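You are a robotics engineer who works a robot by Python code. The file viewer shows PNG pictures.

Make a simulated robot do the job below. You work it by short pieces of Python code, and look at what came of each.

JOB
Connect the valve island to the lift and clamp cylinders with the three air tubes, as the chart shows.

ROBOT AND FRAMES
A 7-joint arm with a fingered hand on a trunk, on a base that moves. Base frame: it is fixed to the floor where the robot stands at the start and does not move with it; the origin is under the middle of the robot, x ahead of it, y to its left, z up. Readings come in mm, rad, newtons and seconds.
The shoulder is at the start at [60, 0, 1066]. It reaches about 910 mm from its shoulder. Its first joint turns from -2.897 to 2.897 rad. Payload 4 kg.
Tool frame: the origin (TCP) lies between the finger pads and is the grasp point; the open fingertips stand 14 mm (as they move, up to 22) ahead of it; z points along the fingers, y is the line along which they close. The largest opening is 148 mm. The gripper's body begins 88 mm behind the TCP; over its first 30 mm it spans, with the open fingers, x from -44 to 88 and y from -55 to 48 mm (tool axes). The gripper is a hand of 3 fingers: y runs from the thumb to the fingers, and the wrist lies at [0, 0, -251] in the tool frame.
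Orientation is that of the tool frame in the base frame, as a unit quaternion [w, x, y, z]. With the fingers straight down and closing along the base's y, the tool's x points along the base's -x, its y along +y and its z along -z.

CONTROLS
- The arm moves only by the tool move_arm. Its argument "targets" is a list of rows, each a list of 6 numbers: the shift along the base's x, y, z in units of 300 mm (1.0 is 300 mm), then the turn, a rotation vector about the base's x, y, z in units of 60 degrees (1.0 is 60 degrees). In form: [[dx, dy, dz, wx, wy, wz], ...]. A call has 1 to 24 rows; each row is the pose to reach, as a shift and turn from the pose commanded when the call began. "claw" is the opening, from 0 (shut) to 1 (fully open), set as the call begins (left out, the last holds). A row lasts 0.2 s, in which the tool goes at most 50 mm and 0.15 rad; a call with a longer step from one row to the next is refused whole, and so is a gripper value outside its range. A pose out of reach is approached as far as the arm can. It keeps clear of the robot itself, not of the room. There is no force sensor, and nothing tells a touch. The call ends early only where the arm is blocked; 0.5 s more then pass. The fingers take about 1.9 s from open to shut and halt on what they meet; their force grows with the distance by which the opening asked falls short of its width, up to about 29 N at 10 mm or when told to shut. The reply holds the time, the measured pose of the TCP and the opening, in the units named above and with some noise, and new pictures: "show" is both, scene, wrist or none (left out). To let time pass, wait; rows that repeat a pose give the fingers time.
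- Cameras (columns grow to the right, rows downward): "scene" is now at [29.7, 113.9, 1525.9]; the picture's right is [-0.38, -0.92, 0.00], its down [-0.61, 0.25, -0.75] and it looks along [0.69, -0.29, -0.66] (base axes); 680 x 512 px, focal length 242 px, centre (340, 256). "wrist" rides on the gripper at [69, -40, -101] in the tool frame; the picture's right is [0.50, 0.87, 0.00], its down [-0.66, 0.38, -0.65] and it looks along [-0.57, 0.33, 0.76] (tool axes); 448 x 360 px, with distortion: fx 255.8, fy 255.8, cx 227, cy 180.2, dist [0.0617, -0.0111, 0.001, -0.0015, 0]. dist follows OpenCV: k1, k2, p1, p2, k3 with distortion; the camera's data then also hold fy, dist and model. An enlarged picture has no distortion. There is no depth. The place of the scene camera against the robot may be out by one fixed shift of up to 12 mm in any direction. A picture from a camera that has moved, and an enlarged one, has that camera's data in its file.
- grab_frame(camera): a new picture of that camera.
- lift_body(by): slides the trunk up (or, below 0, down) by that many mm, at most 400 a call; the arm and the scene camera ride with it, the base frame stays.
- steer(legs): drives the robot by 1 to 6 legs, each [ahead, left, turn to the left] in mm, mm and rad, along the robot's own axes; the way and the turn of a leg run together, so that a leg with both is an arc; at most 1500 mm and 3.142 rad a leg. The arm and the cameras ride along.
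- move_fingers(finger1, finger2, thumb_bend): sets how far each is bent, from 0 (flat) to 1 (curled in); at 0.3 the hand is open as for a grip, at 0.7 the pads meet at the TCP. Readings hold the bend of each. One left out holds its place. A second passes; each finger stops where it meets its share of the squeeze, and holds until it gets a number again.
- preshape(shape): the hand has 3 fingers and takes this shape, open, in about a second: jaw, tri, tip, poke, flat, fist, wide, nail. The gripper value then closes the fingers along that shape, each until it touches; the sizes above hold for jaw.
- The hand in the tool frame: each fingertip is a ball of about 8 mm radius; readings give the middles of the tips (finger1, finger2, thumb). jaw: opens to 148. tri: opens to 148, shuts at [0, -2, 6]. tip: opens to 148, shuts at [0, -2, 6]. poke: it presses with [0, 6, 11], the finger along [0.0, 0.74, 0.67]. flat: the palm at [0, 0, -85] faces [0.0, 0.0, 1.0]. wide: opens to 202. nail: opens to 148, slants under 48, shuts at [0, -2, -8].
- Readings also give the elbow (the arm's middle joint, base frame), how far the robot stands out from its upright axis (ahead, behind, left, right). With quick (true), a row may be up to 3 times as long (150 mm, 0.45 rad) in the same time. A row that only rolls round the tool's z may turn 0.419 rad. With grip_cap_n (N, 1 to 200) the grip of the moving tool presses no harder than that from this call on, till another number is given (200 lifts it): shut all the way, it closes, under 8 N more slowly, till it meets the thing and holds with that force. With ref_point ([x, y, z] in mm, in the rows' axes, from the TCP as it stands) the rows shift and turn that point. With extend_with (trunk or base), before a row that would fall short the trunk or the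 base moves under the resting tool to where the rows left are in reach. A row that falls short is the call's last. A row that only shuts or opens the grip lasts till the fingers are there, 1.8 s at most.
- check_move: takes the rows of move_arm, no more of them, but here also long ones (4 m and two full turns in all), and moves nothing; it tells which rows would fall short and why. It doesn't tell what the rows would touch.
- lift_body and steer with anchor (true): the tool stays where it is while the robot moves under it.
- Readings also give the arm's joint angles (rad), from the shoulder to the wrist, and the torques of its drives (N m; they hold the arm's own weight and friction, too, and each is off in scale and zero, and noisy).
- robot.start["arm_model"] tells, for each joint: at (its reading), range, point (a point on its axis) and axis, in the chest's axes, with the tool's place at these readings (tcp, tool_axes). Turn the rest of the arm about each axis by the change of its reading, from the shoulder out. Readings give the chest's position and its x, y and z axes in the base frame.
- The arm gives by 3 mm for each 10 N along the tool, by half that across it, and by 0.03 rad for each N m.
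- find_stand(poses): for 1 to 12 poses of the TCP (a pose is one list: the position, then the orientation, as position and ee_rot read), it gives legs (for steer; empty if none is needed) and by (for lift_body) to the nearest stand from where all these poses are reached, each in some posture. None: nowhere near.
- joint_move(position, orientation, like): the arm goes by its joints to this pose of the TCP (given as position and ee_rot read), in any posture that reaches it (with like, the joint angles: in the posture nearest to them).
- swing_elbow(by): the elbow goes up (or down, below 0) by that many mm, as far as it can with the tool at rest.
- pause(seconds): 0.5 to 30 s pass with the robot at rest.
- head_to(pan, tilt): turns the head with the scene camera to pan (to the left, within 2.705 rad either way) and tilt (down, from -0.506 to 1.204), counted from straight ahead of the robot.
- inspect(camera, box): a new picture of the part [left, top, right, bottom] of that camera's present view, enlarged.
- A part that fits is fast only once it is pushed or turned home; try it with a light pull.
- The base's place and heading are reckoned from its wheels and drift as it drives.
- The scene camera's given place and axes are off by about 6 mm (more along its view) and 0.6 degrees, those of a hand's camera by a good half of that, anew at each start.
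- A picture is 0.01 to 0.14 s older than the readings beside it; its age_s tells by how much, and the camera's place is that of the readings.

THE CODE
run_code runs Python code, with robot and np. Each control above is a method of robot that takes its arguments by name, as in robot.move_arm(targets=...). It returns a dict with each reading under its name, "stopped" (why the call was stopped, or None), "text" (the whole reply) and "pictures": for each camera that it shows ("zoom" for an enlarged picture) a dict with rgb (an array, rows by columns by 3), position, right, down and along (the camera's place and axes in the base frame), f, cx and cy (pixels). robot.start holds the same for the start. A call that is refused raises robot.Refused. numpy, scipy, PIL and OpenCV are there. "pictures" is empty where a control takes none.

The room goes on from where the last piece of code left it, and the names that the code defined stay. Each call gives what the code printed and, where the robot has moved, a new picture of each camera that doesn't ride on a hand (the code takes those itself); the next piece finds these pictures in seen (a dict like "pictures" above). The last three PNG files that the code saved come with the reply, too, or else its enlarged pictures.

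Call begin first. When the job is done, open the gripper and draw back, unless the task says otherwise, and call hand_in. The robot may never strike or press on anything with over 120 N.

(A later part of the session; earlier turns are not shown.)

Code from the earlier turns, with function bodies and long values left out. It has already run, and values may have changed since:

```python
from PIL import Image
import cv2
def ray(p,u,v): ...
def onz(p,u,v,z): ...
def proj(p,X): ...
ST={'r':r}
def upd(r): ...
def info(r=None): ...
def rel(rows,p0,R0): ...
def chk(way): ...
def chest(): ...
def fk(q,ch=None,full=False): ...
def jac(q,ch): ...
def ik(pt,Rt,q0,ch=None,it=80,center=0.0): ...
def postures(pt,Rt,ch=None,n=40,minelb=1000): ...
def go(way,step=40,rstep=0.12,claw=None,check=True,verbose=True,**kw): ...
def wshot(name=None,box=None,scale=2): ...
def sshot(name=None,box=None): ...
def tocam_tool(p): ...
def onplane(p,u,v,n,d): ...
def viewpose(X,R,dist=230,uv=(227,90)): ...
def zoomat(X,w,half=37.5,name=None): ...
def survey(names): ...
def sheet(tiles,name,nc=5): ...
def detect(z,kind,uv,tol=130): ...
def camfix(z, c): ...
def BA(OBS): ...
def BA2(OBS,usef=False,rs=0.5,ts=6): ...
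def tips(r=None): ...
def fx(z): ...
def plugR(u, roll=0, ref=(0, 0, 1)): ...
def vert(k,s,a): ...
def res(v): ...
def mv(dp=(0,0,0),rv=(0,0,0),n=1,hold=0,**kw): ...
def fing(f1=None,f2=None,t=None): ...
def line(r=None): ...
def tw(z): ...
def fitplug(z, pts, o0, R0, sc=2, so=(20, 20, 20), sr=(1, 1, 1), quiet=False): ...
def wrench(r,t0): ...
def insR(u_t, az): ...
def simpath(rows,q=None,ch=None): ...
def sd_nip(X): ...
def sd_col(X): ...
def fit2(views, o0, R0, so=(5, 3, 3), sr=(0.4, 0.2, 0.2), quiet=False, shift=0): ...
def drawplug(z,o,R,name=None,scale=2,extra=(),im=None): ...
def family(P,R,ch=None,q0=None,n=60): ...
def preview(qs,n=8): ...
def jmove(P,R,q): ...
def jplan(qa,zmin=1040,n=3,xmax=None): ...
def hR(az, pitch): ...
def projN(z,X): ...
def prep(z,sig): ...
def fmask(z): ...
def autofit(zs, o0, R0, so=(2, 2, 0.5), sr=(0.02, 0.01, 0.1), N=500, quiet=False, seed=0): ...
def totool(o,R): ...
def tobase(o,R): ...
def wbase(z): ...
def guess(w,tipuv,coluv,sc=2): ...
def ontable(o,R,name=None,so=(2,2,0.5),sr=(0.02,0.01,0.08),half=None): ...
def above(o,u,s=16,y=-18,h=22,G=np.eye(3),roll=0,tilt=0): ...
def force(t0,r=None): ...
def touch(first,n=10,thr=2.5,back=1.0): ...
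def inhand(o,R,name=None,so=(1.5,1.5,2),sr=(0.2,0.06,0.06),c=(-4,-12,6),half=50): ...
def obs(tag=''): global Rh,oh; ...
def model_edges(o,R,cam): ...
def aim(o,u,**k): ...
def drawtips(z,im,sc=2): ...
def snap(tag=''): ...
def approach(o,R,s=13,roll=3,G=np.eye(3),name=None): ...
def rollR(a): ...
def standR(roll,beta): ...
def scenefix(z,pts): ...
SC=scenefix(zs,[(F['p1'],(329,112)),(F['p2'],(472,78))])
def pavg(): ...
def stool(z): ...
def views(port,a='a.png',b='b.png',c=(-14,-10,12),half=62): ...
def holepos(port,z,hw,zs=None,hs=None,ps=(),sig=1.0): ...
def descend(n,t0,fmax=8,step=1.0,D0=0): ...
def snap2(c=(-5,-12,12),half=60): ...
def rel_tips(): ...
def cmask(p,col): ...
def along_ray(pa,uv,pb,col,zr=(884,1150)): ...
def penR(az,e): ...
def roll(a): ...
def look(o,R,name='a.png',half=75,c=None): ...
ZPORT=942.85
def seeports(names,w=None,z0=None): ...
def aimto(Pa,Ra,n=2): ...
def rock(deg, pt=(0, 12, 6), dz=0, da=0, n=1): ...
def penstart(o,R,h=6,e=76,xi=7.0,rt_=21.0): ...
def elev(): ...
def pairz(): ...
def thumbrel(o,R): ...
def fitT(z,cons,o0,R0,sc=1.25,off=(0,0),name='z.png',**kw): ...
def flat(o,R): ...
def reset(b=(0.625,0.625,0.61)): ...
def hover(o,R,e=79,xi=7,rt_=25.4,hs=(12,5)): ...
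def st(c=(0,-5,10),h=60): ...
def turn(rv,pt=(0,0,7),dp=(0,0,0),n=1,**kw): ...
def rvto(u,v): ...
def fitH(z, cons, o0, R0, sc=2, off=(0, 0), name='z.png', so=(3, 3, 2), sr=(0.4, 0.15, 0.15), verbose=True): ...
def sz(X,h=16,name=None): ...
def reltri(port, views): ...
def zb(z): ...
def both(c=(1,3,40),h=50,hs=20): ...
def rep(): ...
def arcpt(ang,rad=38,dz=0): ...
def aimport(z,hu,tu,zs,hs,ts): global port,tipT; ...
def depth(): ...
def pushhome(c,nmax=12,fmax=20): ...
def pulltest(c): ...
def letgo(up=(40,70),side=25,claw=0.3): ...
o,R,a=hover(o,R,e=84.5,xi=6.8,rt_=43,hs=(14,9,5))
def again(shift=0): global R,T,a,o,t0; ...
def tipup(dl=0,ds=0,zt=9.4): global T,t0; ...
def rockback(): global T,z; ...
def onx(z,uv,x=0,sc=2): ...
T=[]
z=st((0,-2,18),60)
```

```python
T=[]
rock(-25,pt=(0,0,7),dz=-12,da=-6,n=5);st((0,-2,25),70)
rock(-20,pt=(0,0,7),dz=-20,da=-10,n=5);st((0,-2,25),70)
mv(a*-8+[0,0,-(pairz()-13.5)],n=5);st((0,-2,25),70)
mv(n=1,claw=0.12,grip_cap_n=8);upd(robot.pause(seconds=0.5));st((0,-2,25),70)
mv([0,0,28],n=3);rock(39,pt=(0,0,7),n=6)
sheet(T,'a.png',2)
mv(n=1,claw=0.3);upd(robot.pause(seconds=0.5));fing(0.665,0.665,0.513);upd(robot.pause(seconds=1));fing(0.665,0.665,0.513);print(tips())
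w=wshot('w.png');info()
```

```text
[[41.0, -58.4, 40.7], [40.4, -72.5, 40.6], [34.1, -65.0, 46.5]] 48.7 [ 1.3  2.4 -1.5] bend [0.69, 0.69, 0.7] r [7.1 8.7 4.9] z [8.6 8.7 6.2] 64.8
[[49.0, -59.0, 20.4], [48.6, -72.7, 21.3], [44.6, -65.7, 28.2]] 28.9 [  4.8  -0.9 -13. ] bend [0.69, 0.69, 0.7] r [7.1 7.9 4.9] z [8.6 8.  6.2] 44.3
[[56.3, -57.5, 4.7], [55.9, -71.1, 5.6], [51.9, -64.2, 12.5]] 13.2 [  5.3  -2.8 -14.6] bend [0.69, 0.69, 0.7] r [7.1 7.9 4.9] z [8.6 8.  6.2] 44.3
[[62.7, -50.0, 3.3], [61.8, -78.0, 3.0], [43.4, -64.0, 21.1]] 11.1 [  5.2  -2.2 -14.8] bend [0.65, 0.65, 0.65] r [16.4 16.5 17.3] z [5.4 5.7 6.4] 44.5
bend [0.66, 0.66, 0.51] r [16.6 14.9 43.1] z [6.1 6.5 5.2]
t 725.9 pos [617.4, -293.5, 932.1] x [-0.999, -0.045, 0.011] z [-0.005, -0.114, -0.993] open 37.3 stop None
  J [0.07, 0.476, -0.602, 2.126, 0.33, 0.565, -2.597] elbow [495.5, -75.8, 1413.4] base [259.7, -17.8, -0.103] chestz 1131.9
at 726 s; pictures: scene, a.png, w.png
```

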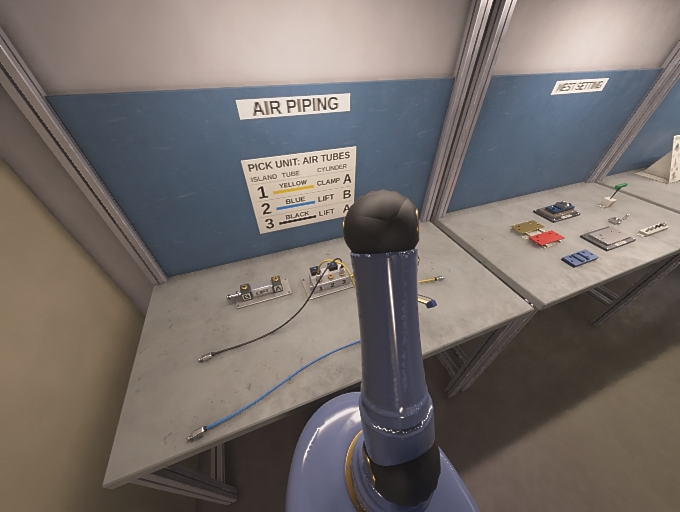

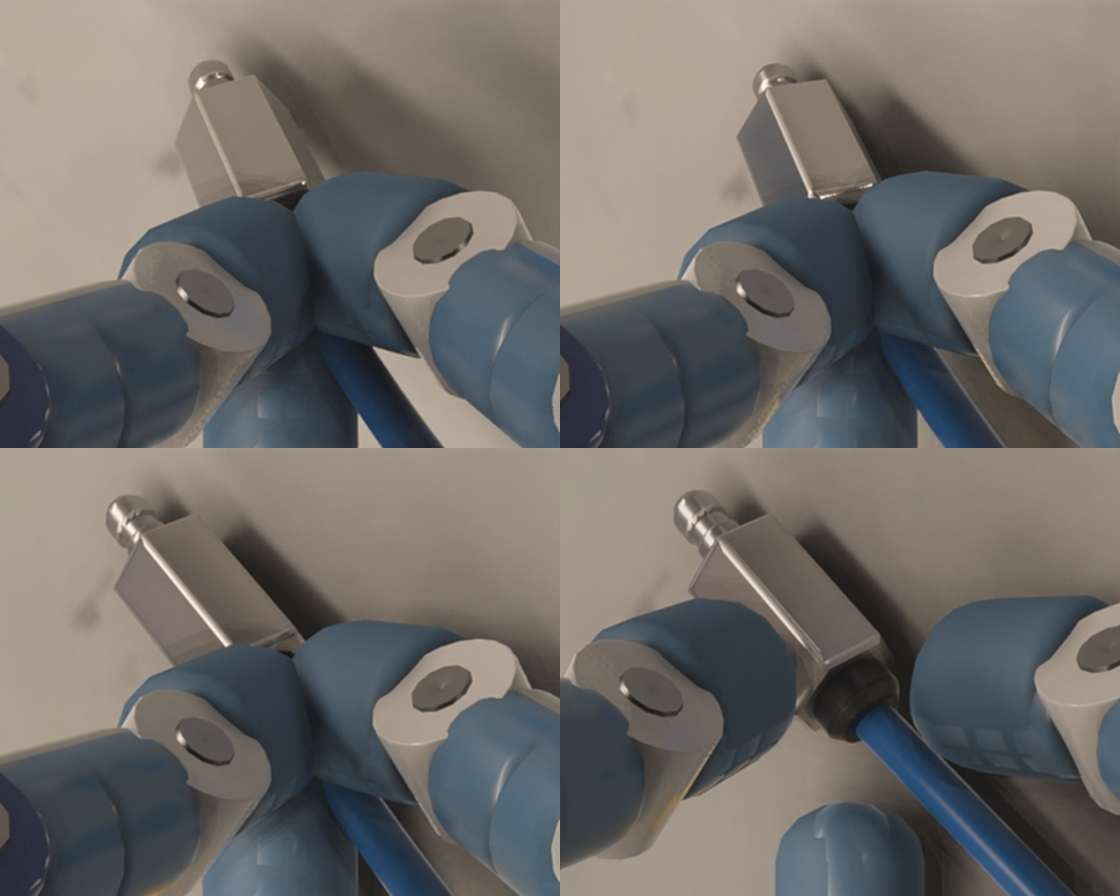

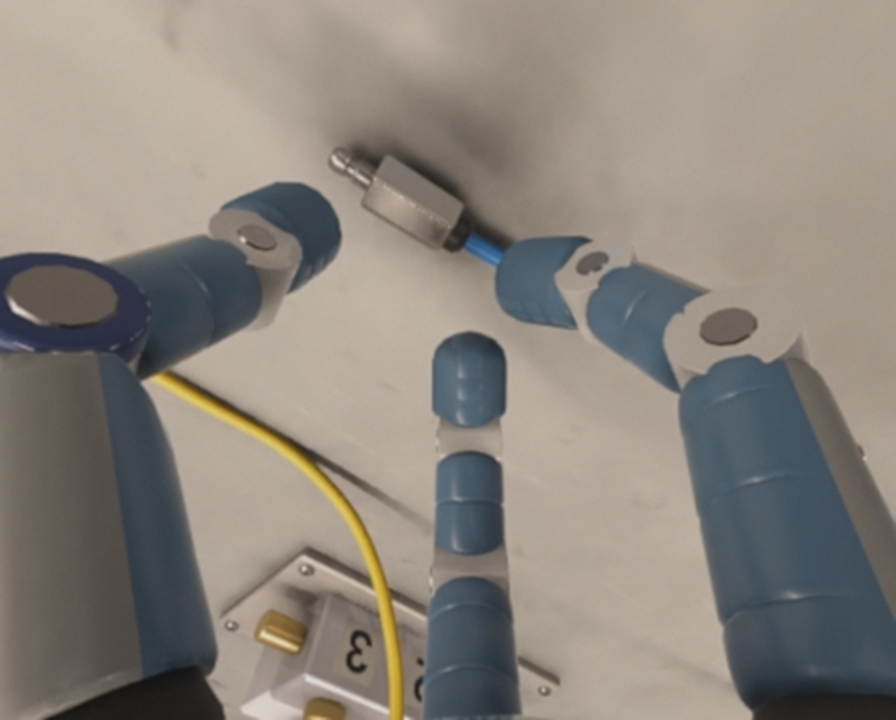

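```python
o,R=guess(wbase(w),(330,156),(468,242));o,R=flat(*ontable(o,R,None,so=(2,2,0.5),sr=(0.03,0.01,0.1)))
o,R,a=hover(o,R,e=84.7,xi=6.8,rt_=43,hs=(14,9,5))
T=[];t0=np.array(ST['r']['joint torques']);z=st((0,-14,12),80);sheet(T,'a.png',2)
def tuberow(col='b',c=385):
    im=T[-1].astype(float)[:,c-3:c+4].mean(1);r,g,b=im.T
    m=((b-r>60)&(b>1.45*g-10)&(r<0.5*b)) if col=='b' else ((b<0.45*r)&(r>80))
    idx=np.where(m)[0];return (idx.min(),idx.max()) if len(idx) else None
print(tuberow())
```

```text
len 45.8
o [ 617.02 -331.47  889.76] u [-0.025, 1.0, -0.0] n [0.05 0.   1.  ] tip [ 617.34 -344.47  889.76] score 80.9
o [ 615.64 -331.79  889.66] u [-0.031, 1.0, 0.006] n [-0.03 -0.01  1.  ] tip [ 616.03 -344.79  889.58] score 66.4
o [ 616.81 -330.62  889.69] u [-0.037, 0.999, 0.01] n [ 0.01 -0.01  1.  ] tip [ 617.29 -343.61  889.56] score 56.3
o [ 616.1  -330.95  890.53] u [-0.034, 0.999, 0.008] n [ 0.01 -0.01  1.  ] tip [ 616.55 -343.94  890.43] score 48.3
[[43.7, 14.2, 12.0], [42.8, -13.0, 11.8], [-7.4, -0.4, 17.6]] 19.916493355116472 84.8
[[43.7, 14.2, 12.0], [42.8, -13.0, 11.8], [-7.4, -0.4, 17.6]] 19.9 [-0. -0. -0.] bend [0.66, 0.66, 0.51] r [16.6 14.9 43.1] z [6.1 6.5 5.2] 84.8
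(np.int64(255), np.int64(273))
at 729 s; pictures: scene, z.png, a.png
```

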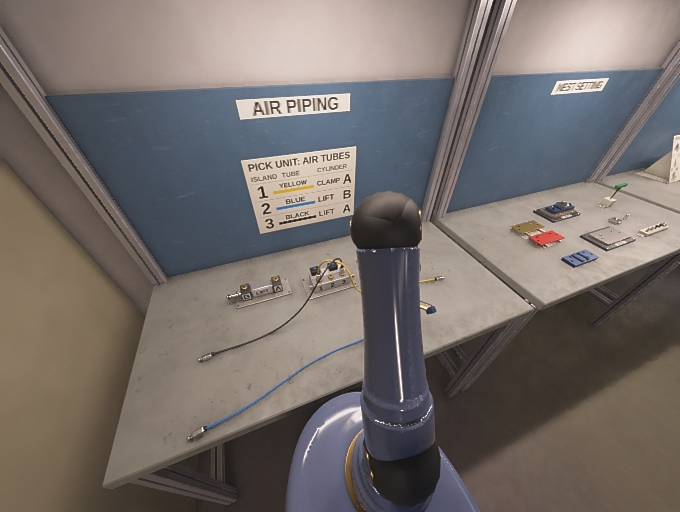

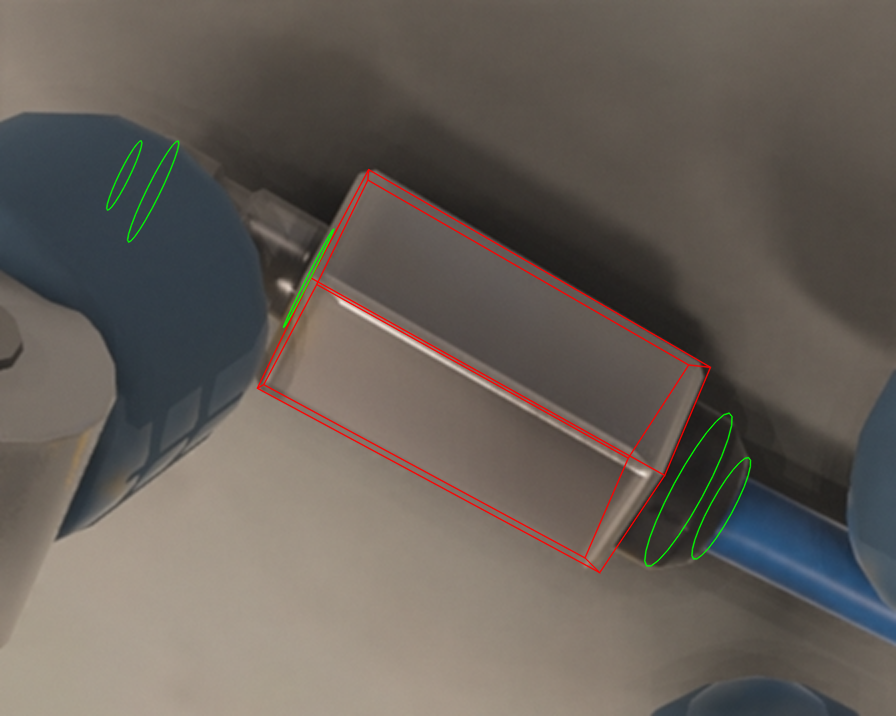

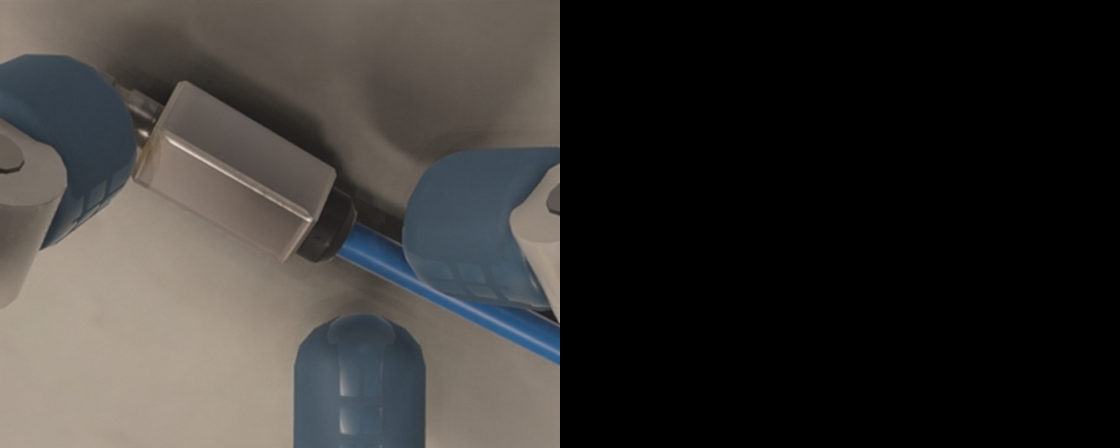

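```python
def tipup(dl=0,ds=0,col='b',want=336,zmin=8.9):
    global t0,T,z
    T=[]
    mv(R[:,1]*dl+R[:,0]*ds+[0,0,-(pairz()-13.5)],n=3);t0=np.array(ST['r']['joint torques']);st((0,-14,12),80);print(tuberow(col) if col else '')
    mv([0,0,-(pairz()-9.8)],n=3);st((0,-14,12),80)
    for i in range(3):
        tr=tuberow(col) if col else None;print(tr)
        if (tr and tr[1]>=want) or pairz()<(zmin if col else 9.7): break
        mv([0,0,-1.0],n=1);st((0,-14,12),80)
    fing(0.695,0.695,0.518);z=st((0,-14,12),80);print(tuberow(col) if col else '')
    sheet(T,'a.png',2)
tipup(-0.8,0)
```

```text
[[42.5, 14.0, 4.4], [41.5, -13.2, 4.2], [-8.7, -0.6, 10.1]] 12.3 [-0. -0. -0.] bend [0.66, 0.66, 0.51] r [16.6 14.9 43.1] z [6.1 6.5 5.2] 84.7
(np.int64(293), np.int64(319))
[[43.4, 14.2, 2.7], [42.4, -13.0, 2.5], [-6.8, -0.3, 7.4]] 10.6 [-0.2 -0.3  0.6] bend [0.66, 0.66, 0.51] r [16.6 14.9 42. ] z [6.1 6.5 6.2] 84.6
(np.int64(318), np.int64(345))
[[39.3, 8.6, 2.3], [38.8, -10.6, 1.7], [-8.4, 0.3, 7.4]] 10.0 [ 0.1 -0.2 -1.3] bend [0.69, 0.68, 0.51] r [10.4 11.4 42.6] z [6.3 6.9 5.5] 84.8
(np.int64(317), np.int64(343))
at 732 s; pictures: scene, a.png
```

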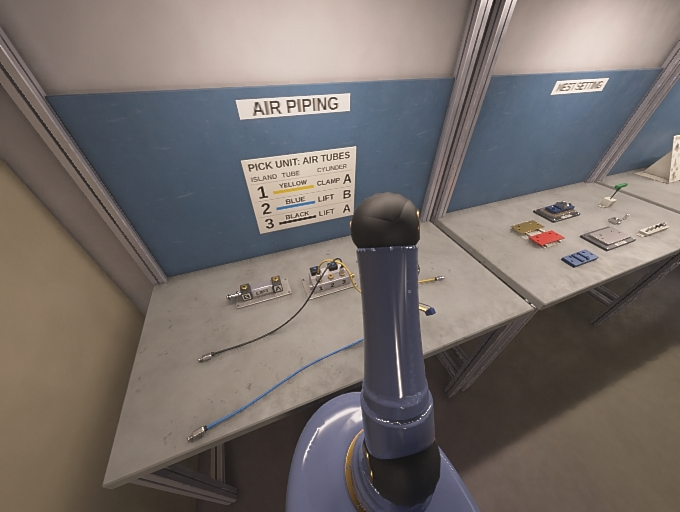

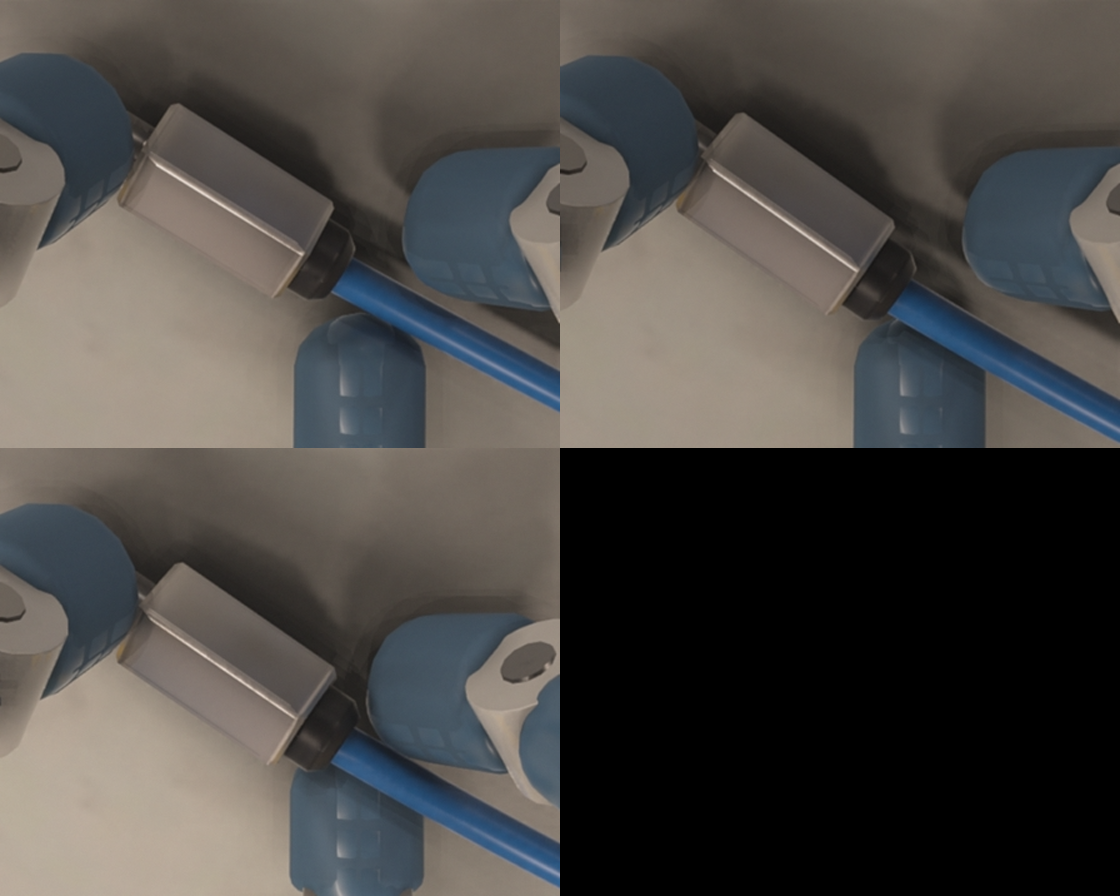

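```python
rockback()
```

```text
[[39.8, 7.9, 5.1], [39.4, -11.1, 5.1], [-6.3, -0.6, 18.5]] 13.1 [0.6 1.9 0.5] bend [0.69, 0.68, 0.51] r [10.4 11.2 42.6] z [6.3 6.4 5.5] 74.7
[[40.0, 7.8, 8.9], [39.7, -11.2, 9.0], [-0.9, -0.8, 33.8]] 16.9 [ 1.7  3.8 -0.1] bend [0.69, 0.68, 0.51] r [10.4 11.2 42.6] z [6.3 6.4 5.5] 59.6
[[38.2, 8.4, 12.6], [37.9, -10.6, 12.9], [5.6, -0.1, 47.8]] 20.7 [  4.6  -1.6 -12.4] bend [0.69, 0.68, 0.51] r [10.4 11.2 42.6] z [6.3 6.4 5.5] 43.8
[[36.2, 9.4, 15.2], [36.0, -9.6, 15.7], [14.0, 1.1, 57.8]] 23.5 [  4.8  -1.5 -14. ] bend [0.69, 0.68, 0.51] r [10.4 11.2 42.6] z [6.3 6.4 5.5] 28.6
t 736.9 pos [614.5, -291.9, 911.9] x [-0.999, -0.04, -0.002] z [0.036, -0.878, -0.478] open 33.7 stop None
  J [-0.963, 1.328, -1.08, 2.414, 0.581, -0.014, -1.948] elbow [561.4, 205.0, 1194.6] base [259.7, -17.8, -0.103] chestz 1132.0
at 737 s; pictures: scene, a.png, z.png
```

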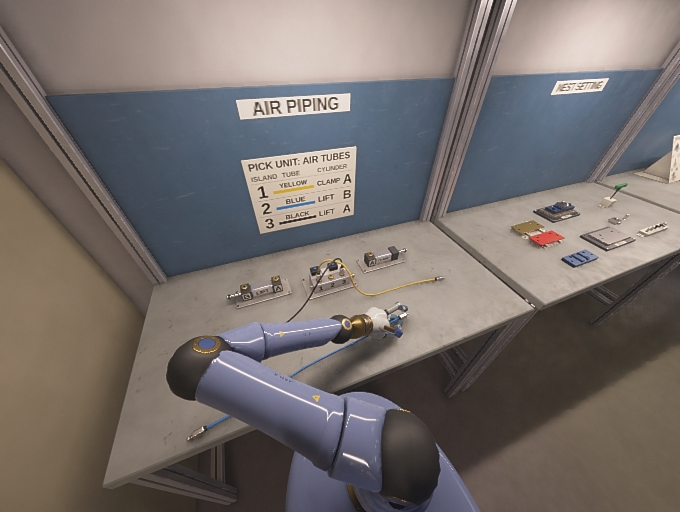

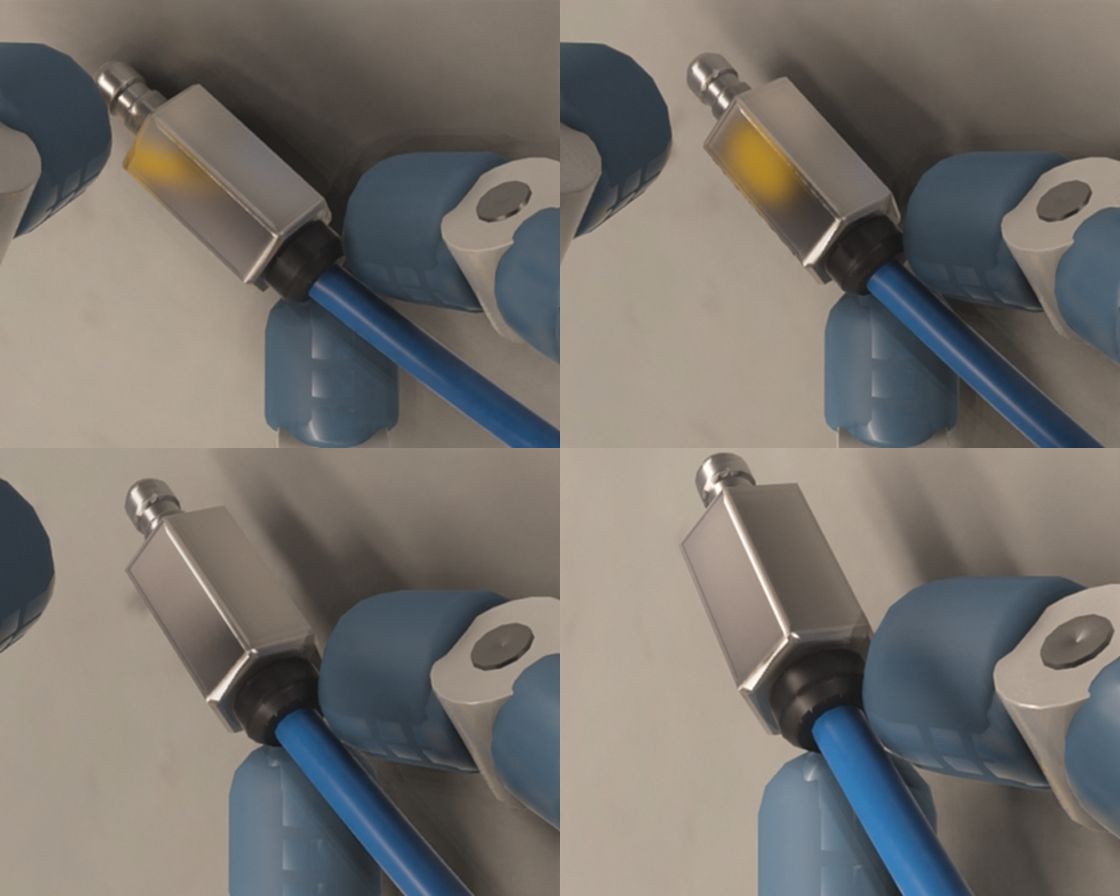

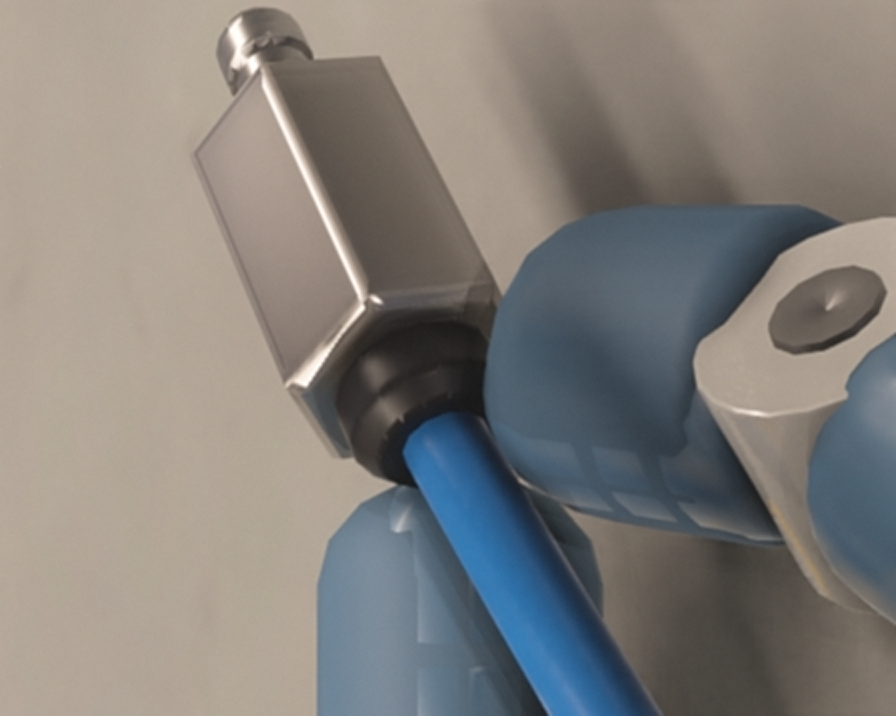

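```python
def closeup(extra=10):
    global T,z
    T=[]
    if extra: rock(-extra,pt=(0,5.5,7),dz=4,da=0,n=3)
    st((0,-2,18),60)
    fing(0.70,0.70,0.675);upd(robot.pause(seconds=1.5));st((0,-2,18),60)
    mv(n=1,claw=0,grip_cap_n=10);upd(robot.pause(seconds=1));z=st((0,-2,18),60)
    sheet(T,'a.png',2)
closeup(10)
```

```text
[[37.0, 9.2, 19.3], [37.5, -8.2, 18.3], [22.7, 0.5, 64.1]] 26.8 [  5.6  -1.8 -16. ] bend [0.69, 0.7, 0.51] r [10.2  9.9 42.6] z [6.2 6.2 5.5] 18.6
[[37.7, 6.8, 18.6], [37.9, -7.1, 17.3], [26.7, 0.5, 44.6]] 26.0 [  5.2  -2.6 -16. ] bend [0.7, 0.69, 0.63] r [ 8.1  9.5 23.3] z [5.5 5.8 7.7] 18.6
[[36.6, 6.8, 20.1], [37.6, -6.7, 19.2], [32.3, -0.3, 36.3]] 27.6 [  5.2  -2.  -16.1] bend [0.7, 0.7, 0.66] r [ 7.2  8.2 13.7] z [6.2 5.6 5.1] 18.6
at 743 s; pictures: scene, a.png
```

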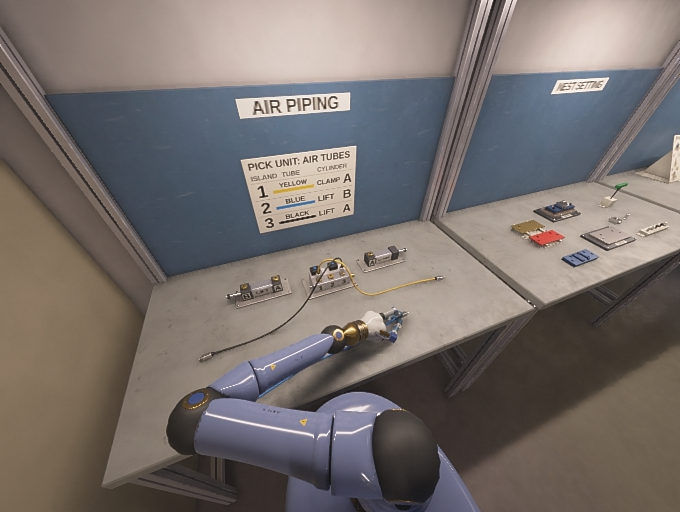

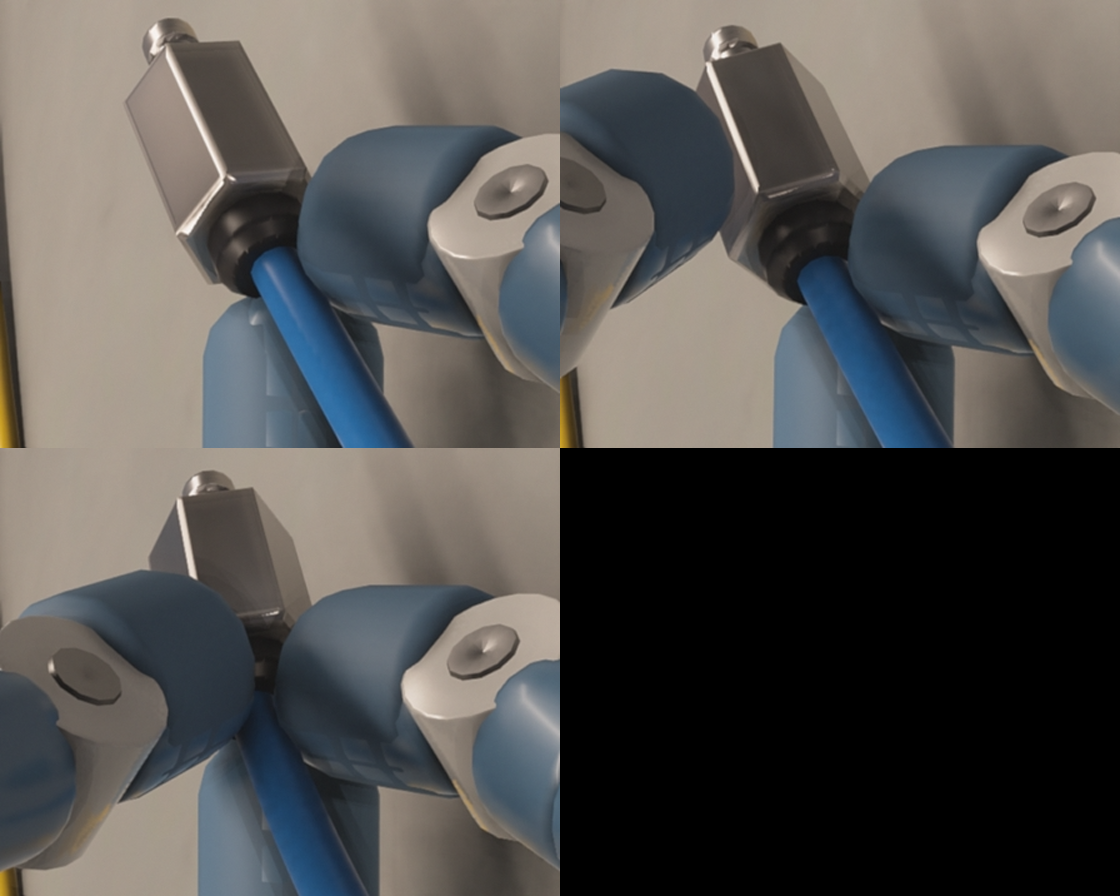

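```python
T=[]
rock(22,pt=(0,0,7),dz=22,n=5);snap2((0,-4,28),60)
rock(25,pt=(0,0,7),dz=28,n=5);rock(24,pt=(0,0,7),dz=40,n=5);snap2((0,-4,28),60);info();print(tips())
Rv=penR(290,92)
r=go([(np.array([720,-240,1125.]),penR(278,90)),(np.array([872,-177,1125.]),Rv)],step=20,rstep=0.06)
upd(robot.pause(seconds=0.5));snap2((0,-4,28),60);print(tips())
w=wshot('w.png');sheet(T,'a.png',2)
```

```text
t 747.3 pos [615.3, -296.6, 1009.4] x [-0.999, -0.042, -0.004] z [0.004, -0.004, -1.0] open 6.1 stop None
  J [-0.117, 0.426, -0.923, 1.993, 0.426, 0.922, -2.738] elbow [480.2, -50.9, 1429.4] base [259.7, -17.7, -0.103] chestz 1131.0
bend [0.7, 0.7, 0.66] r [ 7.2  8.2 13.7] z [6.2 5.6 5.1]
t 751.6 pos [871.5, -177.3, 1126.6] x [-0.941, -0.339, 0.008] z [-0.02, 0.031, -0.999] open 6.1 stop None
  J [-0.124, 0.817, -0.724, 0.883, 0.52, 1.614, -2.428] elbow [586.9, -42.8, 1342.3] base [259.7, -17.8, -0.103] chestz 1130.7
bend [0.7, 0.7, 0.66] r [ 7.2  8.2 13.7] z [6.2 5.6 5.1]
at 752 s; pictures: scene, w.png, a.png
```

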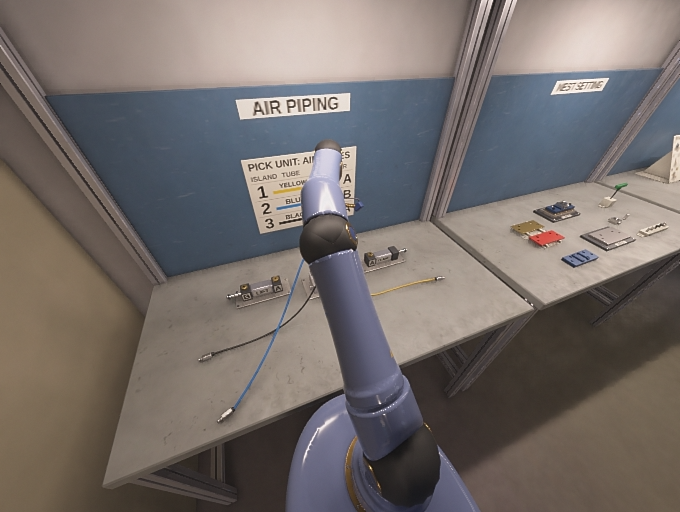

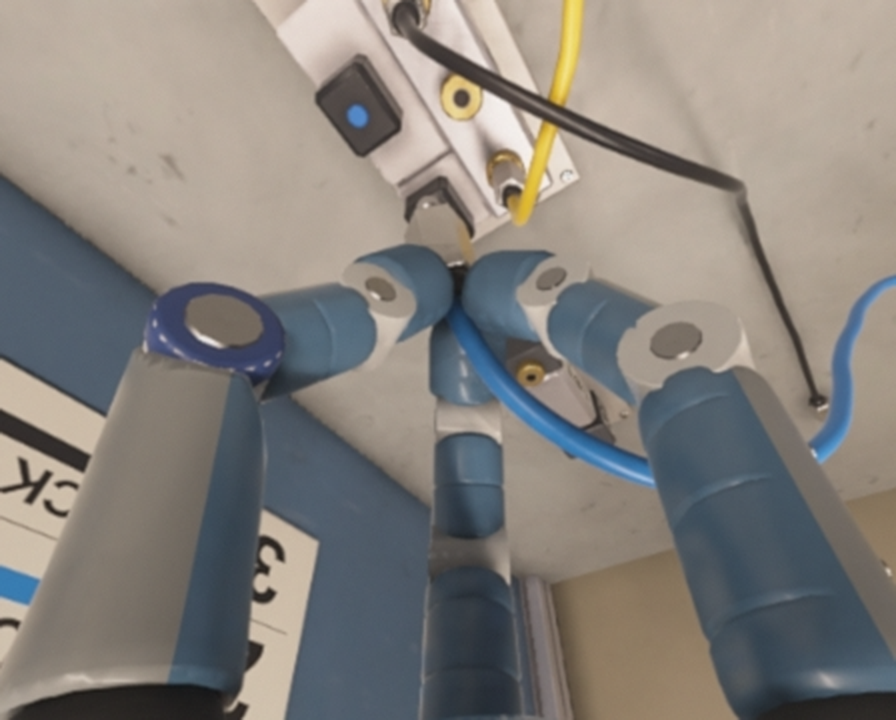

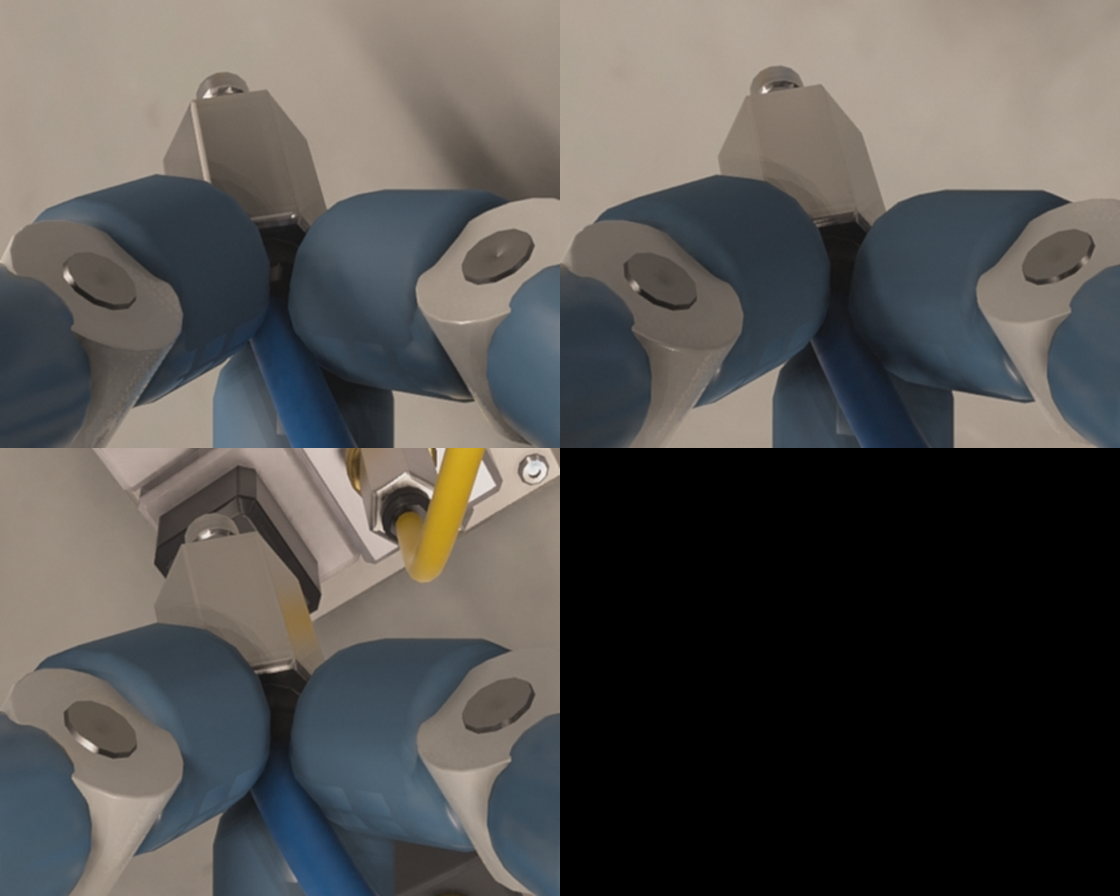

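```python
out=seeports(['p2'])
z=snap2((0,-9,40),37.5)
Image.fromarray(cv2.resize(z['rgb'],None,fx=2,fy=2,interpolation=cv2.INTER_CUBIC)).save('z.png')
```

```text
p2 [ 867.49 -175.3   942.85] [-0.51 -0.3   0.  ]
at 752 s; pictures: z.png
```

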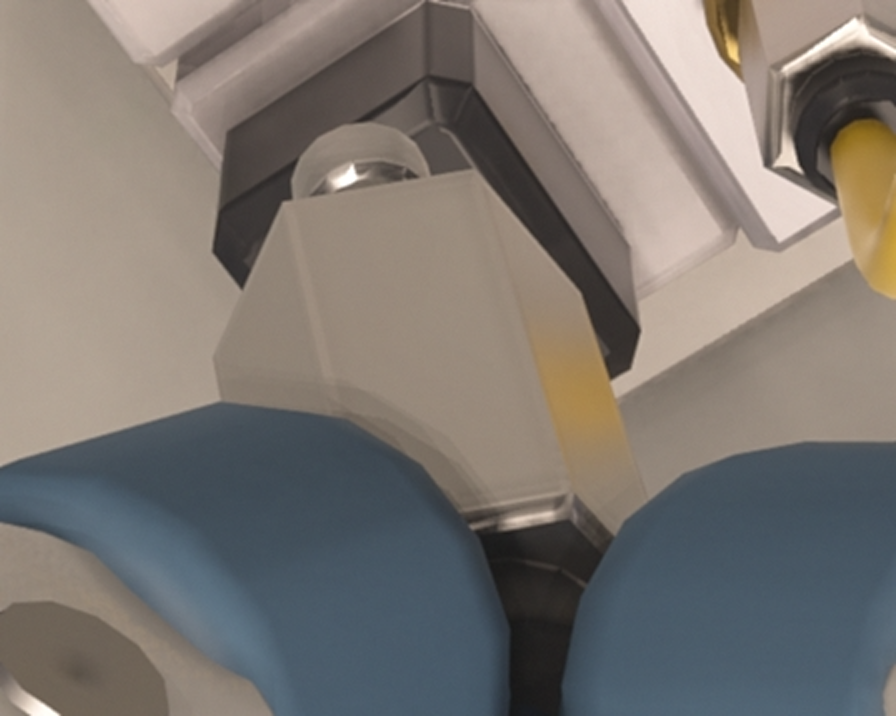

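```python
cons=[('v',0,0,(477,170)),('v',1,0,(283,202)),('v',2,0,(214,360)),('v',5,0,(583,294)),('v',0,1,(570,496)),('r',5,(646,495)),('n',(291,190)),('n',(428,170)),('n',(355,123))]
Rg=plugR([0,0.22,-1],ref=(0,-1,0));og=np.array([0,-4.5,9.5])-31.7*Rg[:,0]
oh,Rh=fitH(z,cons,og,Rg,so=(3,3,1.0),sr=(0.4,0.2,0.2))
port=out['p2'][0].copy();tipT=oh-13*Rh[:,0]
Rv=penR(290,100)
go([(port+[13,0,110]-Rv@tipT,Rv),(port+[11,0,55]-Rv@tipT,Rv),(port+[2,0,25]-Rv@tipT,Rv)],step=10,rstep=0.05)
w=wshot('w.png')
```

```text
o [  0.93 -12.42  39.2 ] u [-0.025, 0.23, -0.973] n [-0.1  -0.97 -0.23] tip [  1.25 -15.41  51.85] sd [0.45 0.22 1.04] [0.82 0.44 0.41] shift [0. 0. 0.] 
 res [-1.4 -0.3  0.5  0.1  0.9 -1.1 -1.8 -1.1  0.8  0.4 -0.6  0.3 -0.4  1.1]
base o [ 874.3  -187.95 1087.09] u [-0.039, 0.194, 0.98] tip [ 874.8  -190.47 1074.35]  root in tool [ 0.15 -5.12  8.36]
t 755.4 pos [869.4, -169.1, 1019.9] x [-0.938, -0.346, 0.003] z [-0.064, 0.165, -0.984] open 6.1 stop None
  J [-0.093, 0.915, -0.658, 1.045, 0.625, 1.477, -2.524] elbow [604.3, -46.5, 1314.0] base [259.7, -17.8, -0.103] chestz 1129.3
at 755 s; pictures: scene, z.png, w.png
```

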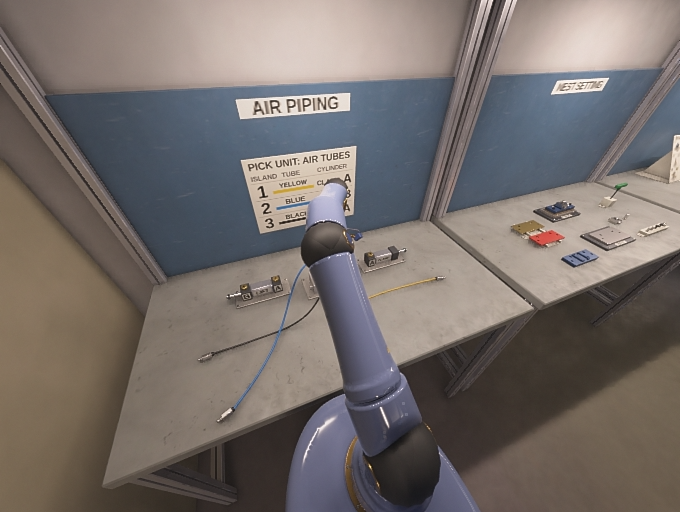

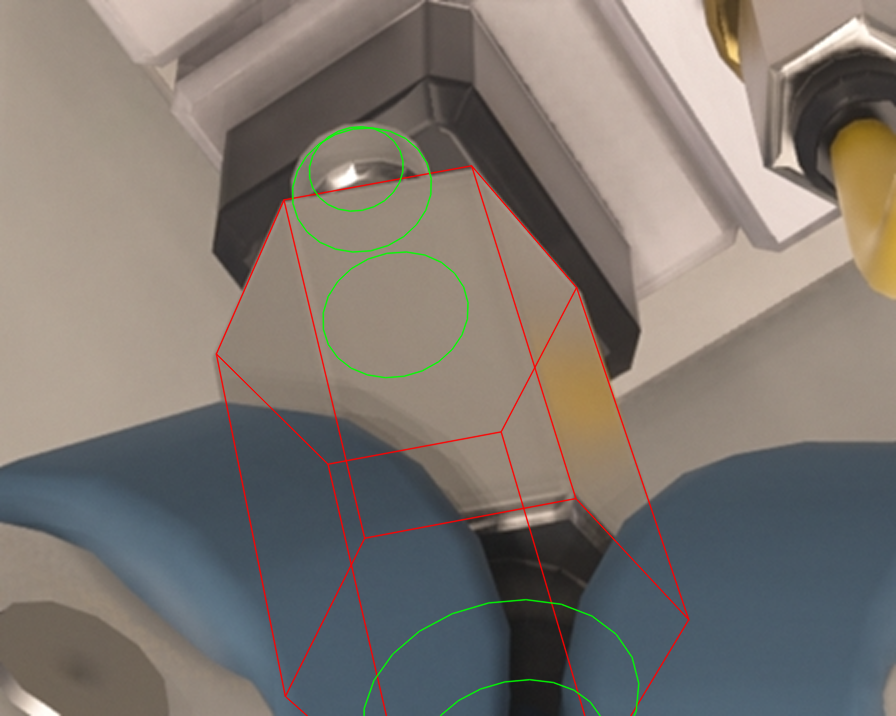

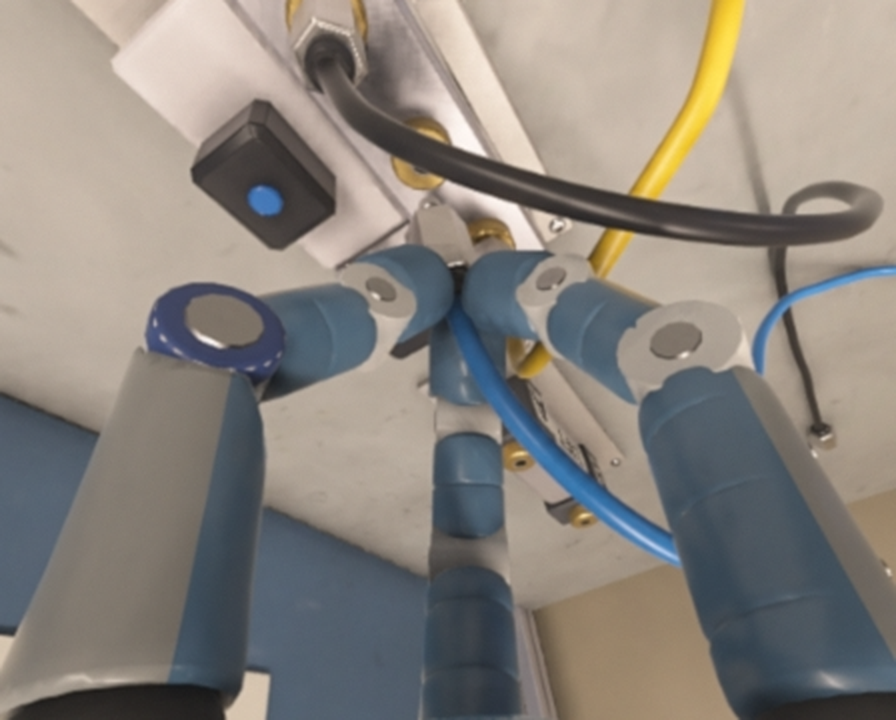

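```python
upd(robot.swing_elbow(by=-70))
P,Rt=pavg();mv(port+[0,0,11]-(P+Rt@tipT),n=4);upd(robot.pause(seconds=0.5))
zs=sz(port+[0,0,16],18,'b.png')
z=snap2((0,-13,54),37.5)
Image.fromarray(cv2.resize(z['rgb'],None,fx=2,fy=2,interpolation=cv2.INTER_CUBIC)).save('z.png');info()
```

```text
t 758.4 pos [866.2, -168.9, 1007.5] x [-0.939, -0.344, 0.001] z [-0.061, 0.163, -0.985] open 6.1 stop None
  J [-0.298, 1.173, -1.286, 1.082, 1.155, 1.686, -2.737] elbow [638.9, 1.7, 1255.3] base [259.7, -17.8, -0.103] chestz 1131.6
at 758 s; pictures: scene, b.png, z.png
```

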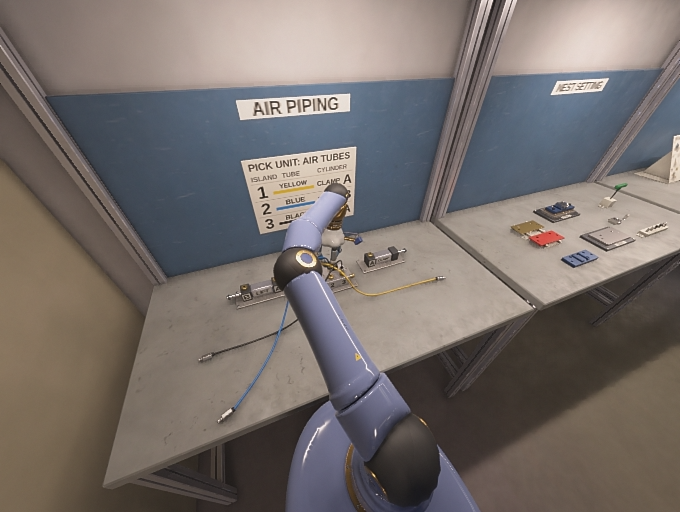

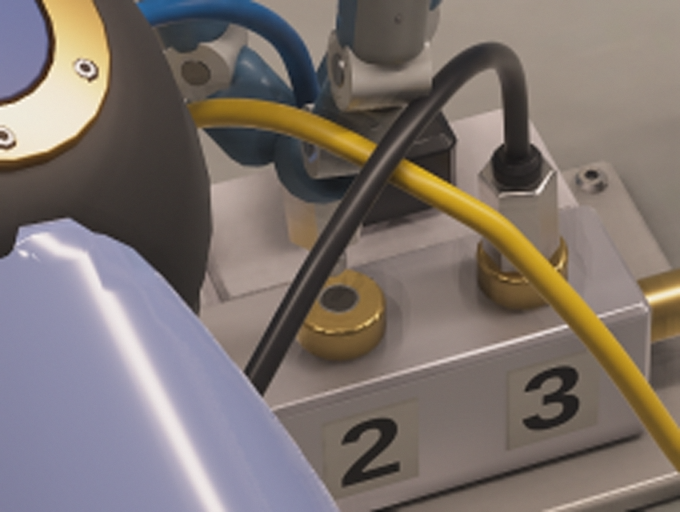

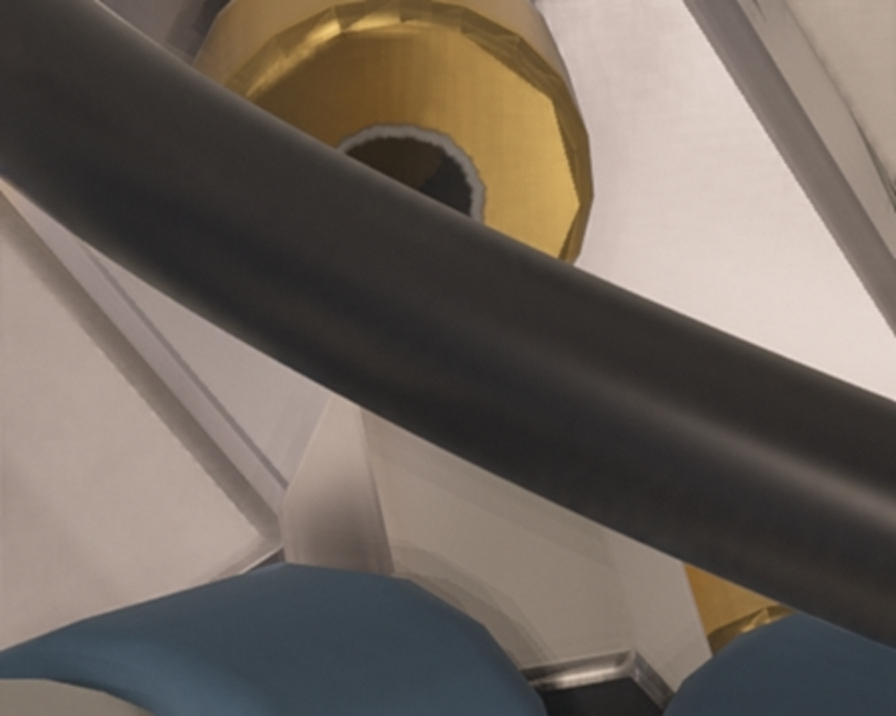

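```python
print([(k,e,(proj(z,oh+Rh@vert(k,0.55+24.9*e,8.85))*2).round(0).tolist()) for k,e in ((2,0),(0,1),(1,1),(5,1))])
cons=[('v',2,0,(281,512)),('v',0,1,(634,654)),('r',5,(708,650)),('r',5,(685,570)),('e',1,0,(328,402)),('r',1,(385,540)),('r',1,(365,430))]
o2_,R2_=fit2([(z,2,cons)],oh,Rh,so=(1.5,1.5,0.3),sr=(0.15,0.04,0.04))
tp=o2_-13*R2_[:,0];P,Rt=z['tcp'];pw=onz(zb(z),403/2,207/2,ZPORT);print('tip-hole',P+Rt@tp-pw,pw)
drawplug(z,o2_,R2_,'z.png')
S=camfix(zs,SC);dd=P+Rt@tp-pw;print('scene tip px',proj(S,pw+dd)-proj(S,pw)+[339,297])
```

```text
[(2, 0, [278.0, 514.0]), (0, 1, [634.0, 657.0]), (1, 1, [425.0, 696.0]), (5, 1, [746.0, 777.0])]
o [  1.33 -12.38  39.17] u [-0.033, 0.229, -0.973] n [-0.13 -0.97 -0.22] tip [  1.76 -15.36  51.82] sd [0.23 0.14 0.3 ] [0.86 0.59 0.6 ] shift [0. 0. 0.] 
 res [ 0.5 -0.2 -0.3  0.   0.3 -0.6  0.1  0.9 -0.7]
tip-hole [ 0.56  0.24 10.95] [ 866.02 -175.5   942.85]
scene tip px [335.81 262.79]
at 758 s; pictures: z.png
```

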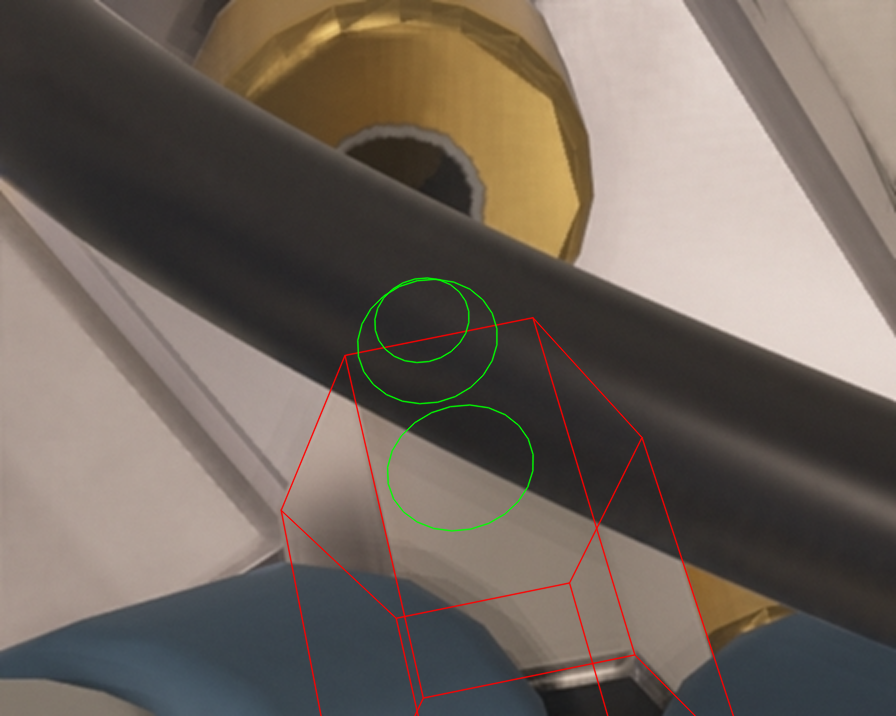

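```python
port=pw.copy();tipT=tp+Rt.T@np.array([0.15,0.35,0]);T=[]
mv([-0.7,-0.6,-5.5],n=3);t0=np.array(ST['r']['joint torques']);rep()
mv([0,0,-3.5],n=2);rep();both((0,-10,40))
sheet(T,'a.png',2)
```

```text
tip-port [ 0.7 -0.1  4.8] F [-0. -0. -0.] bend [0.7, 0.7, 0.66] r [ 7.2  8.  13.7] z [6.2 6.2 5.1]
tip-port [ 1.  -0.8  1.3] F [0.2 0.3 0. ] bend [0.7, 0.7, 0.66] r [ 7.2  8.  13.7] z [6.2 6.2 5.1]
at 760 s; pictures: scene, a.png
```

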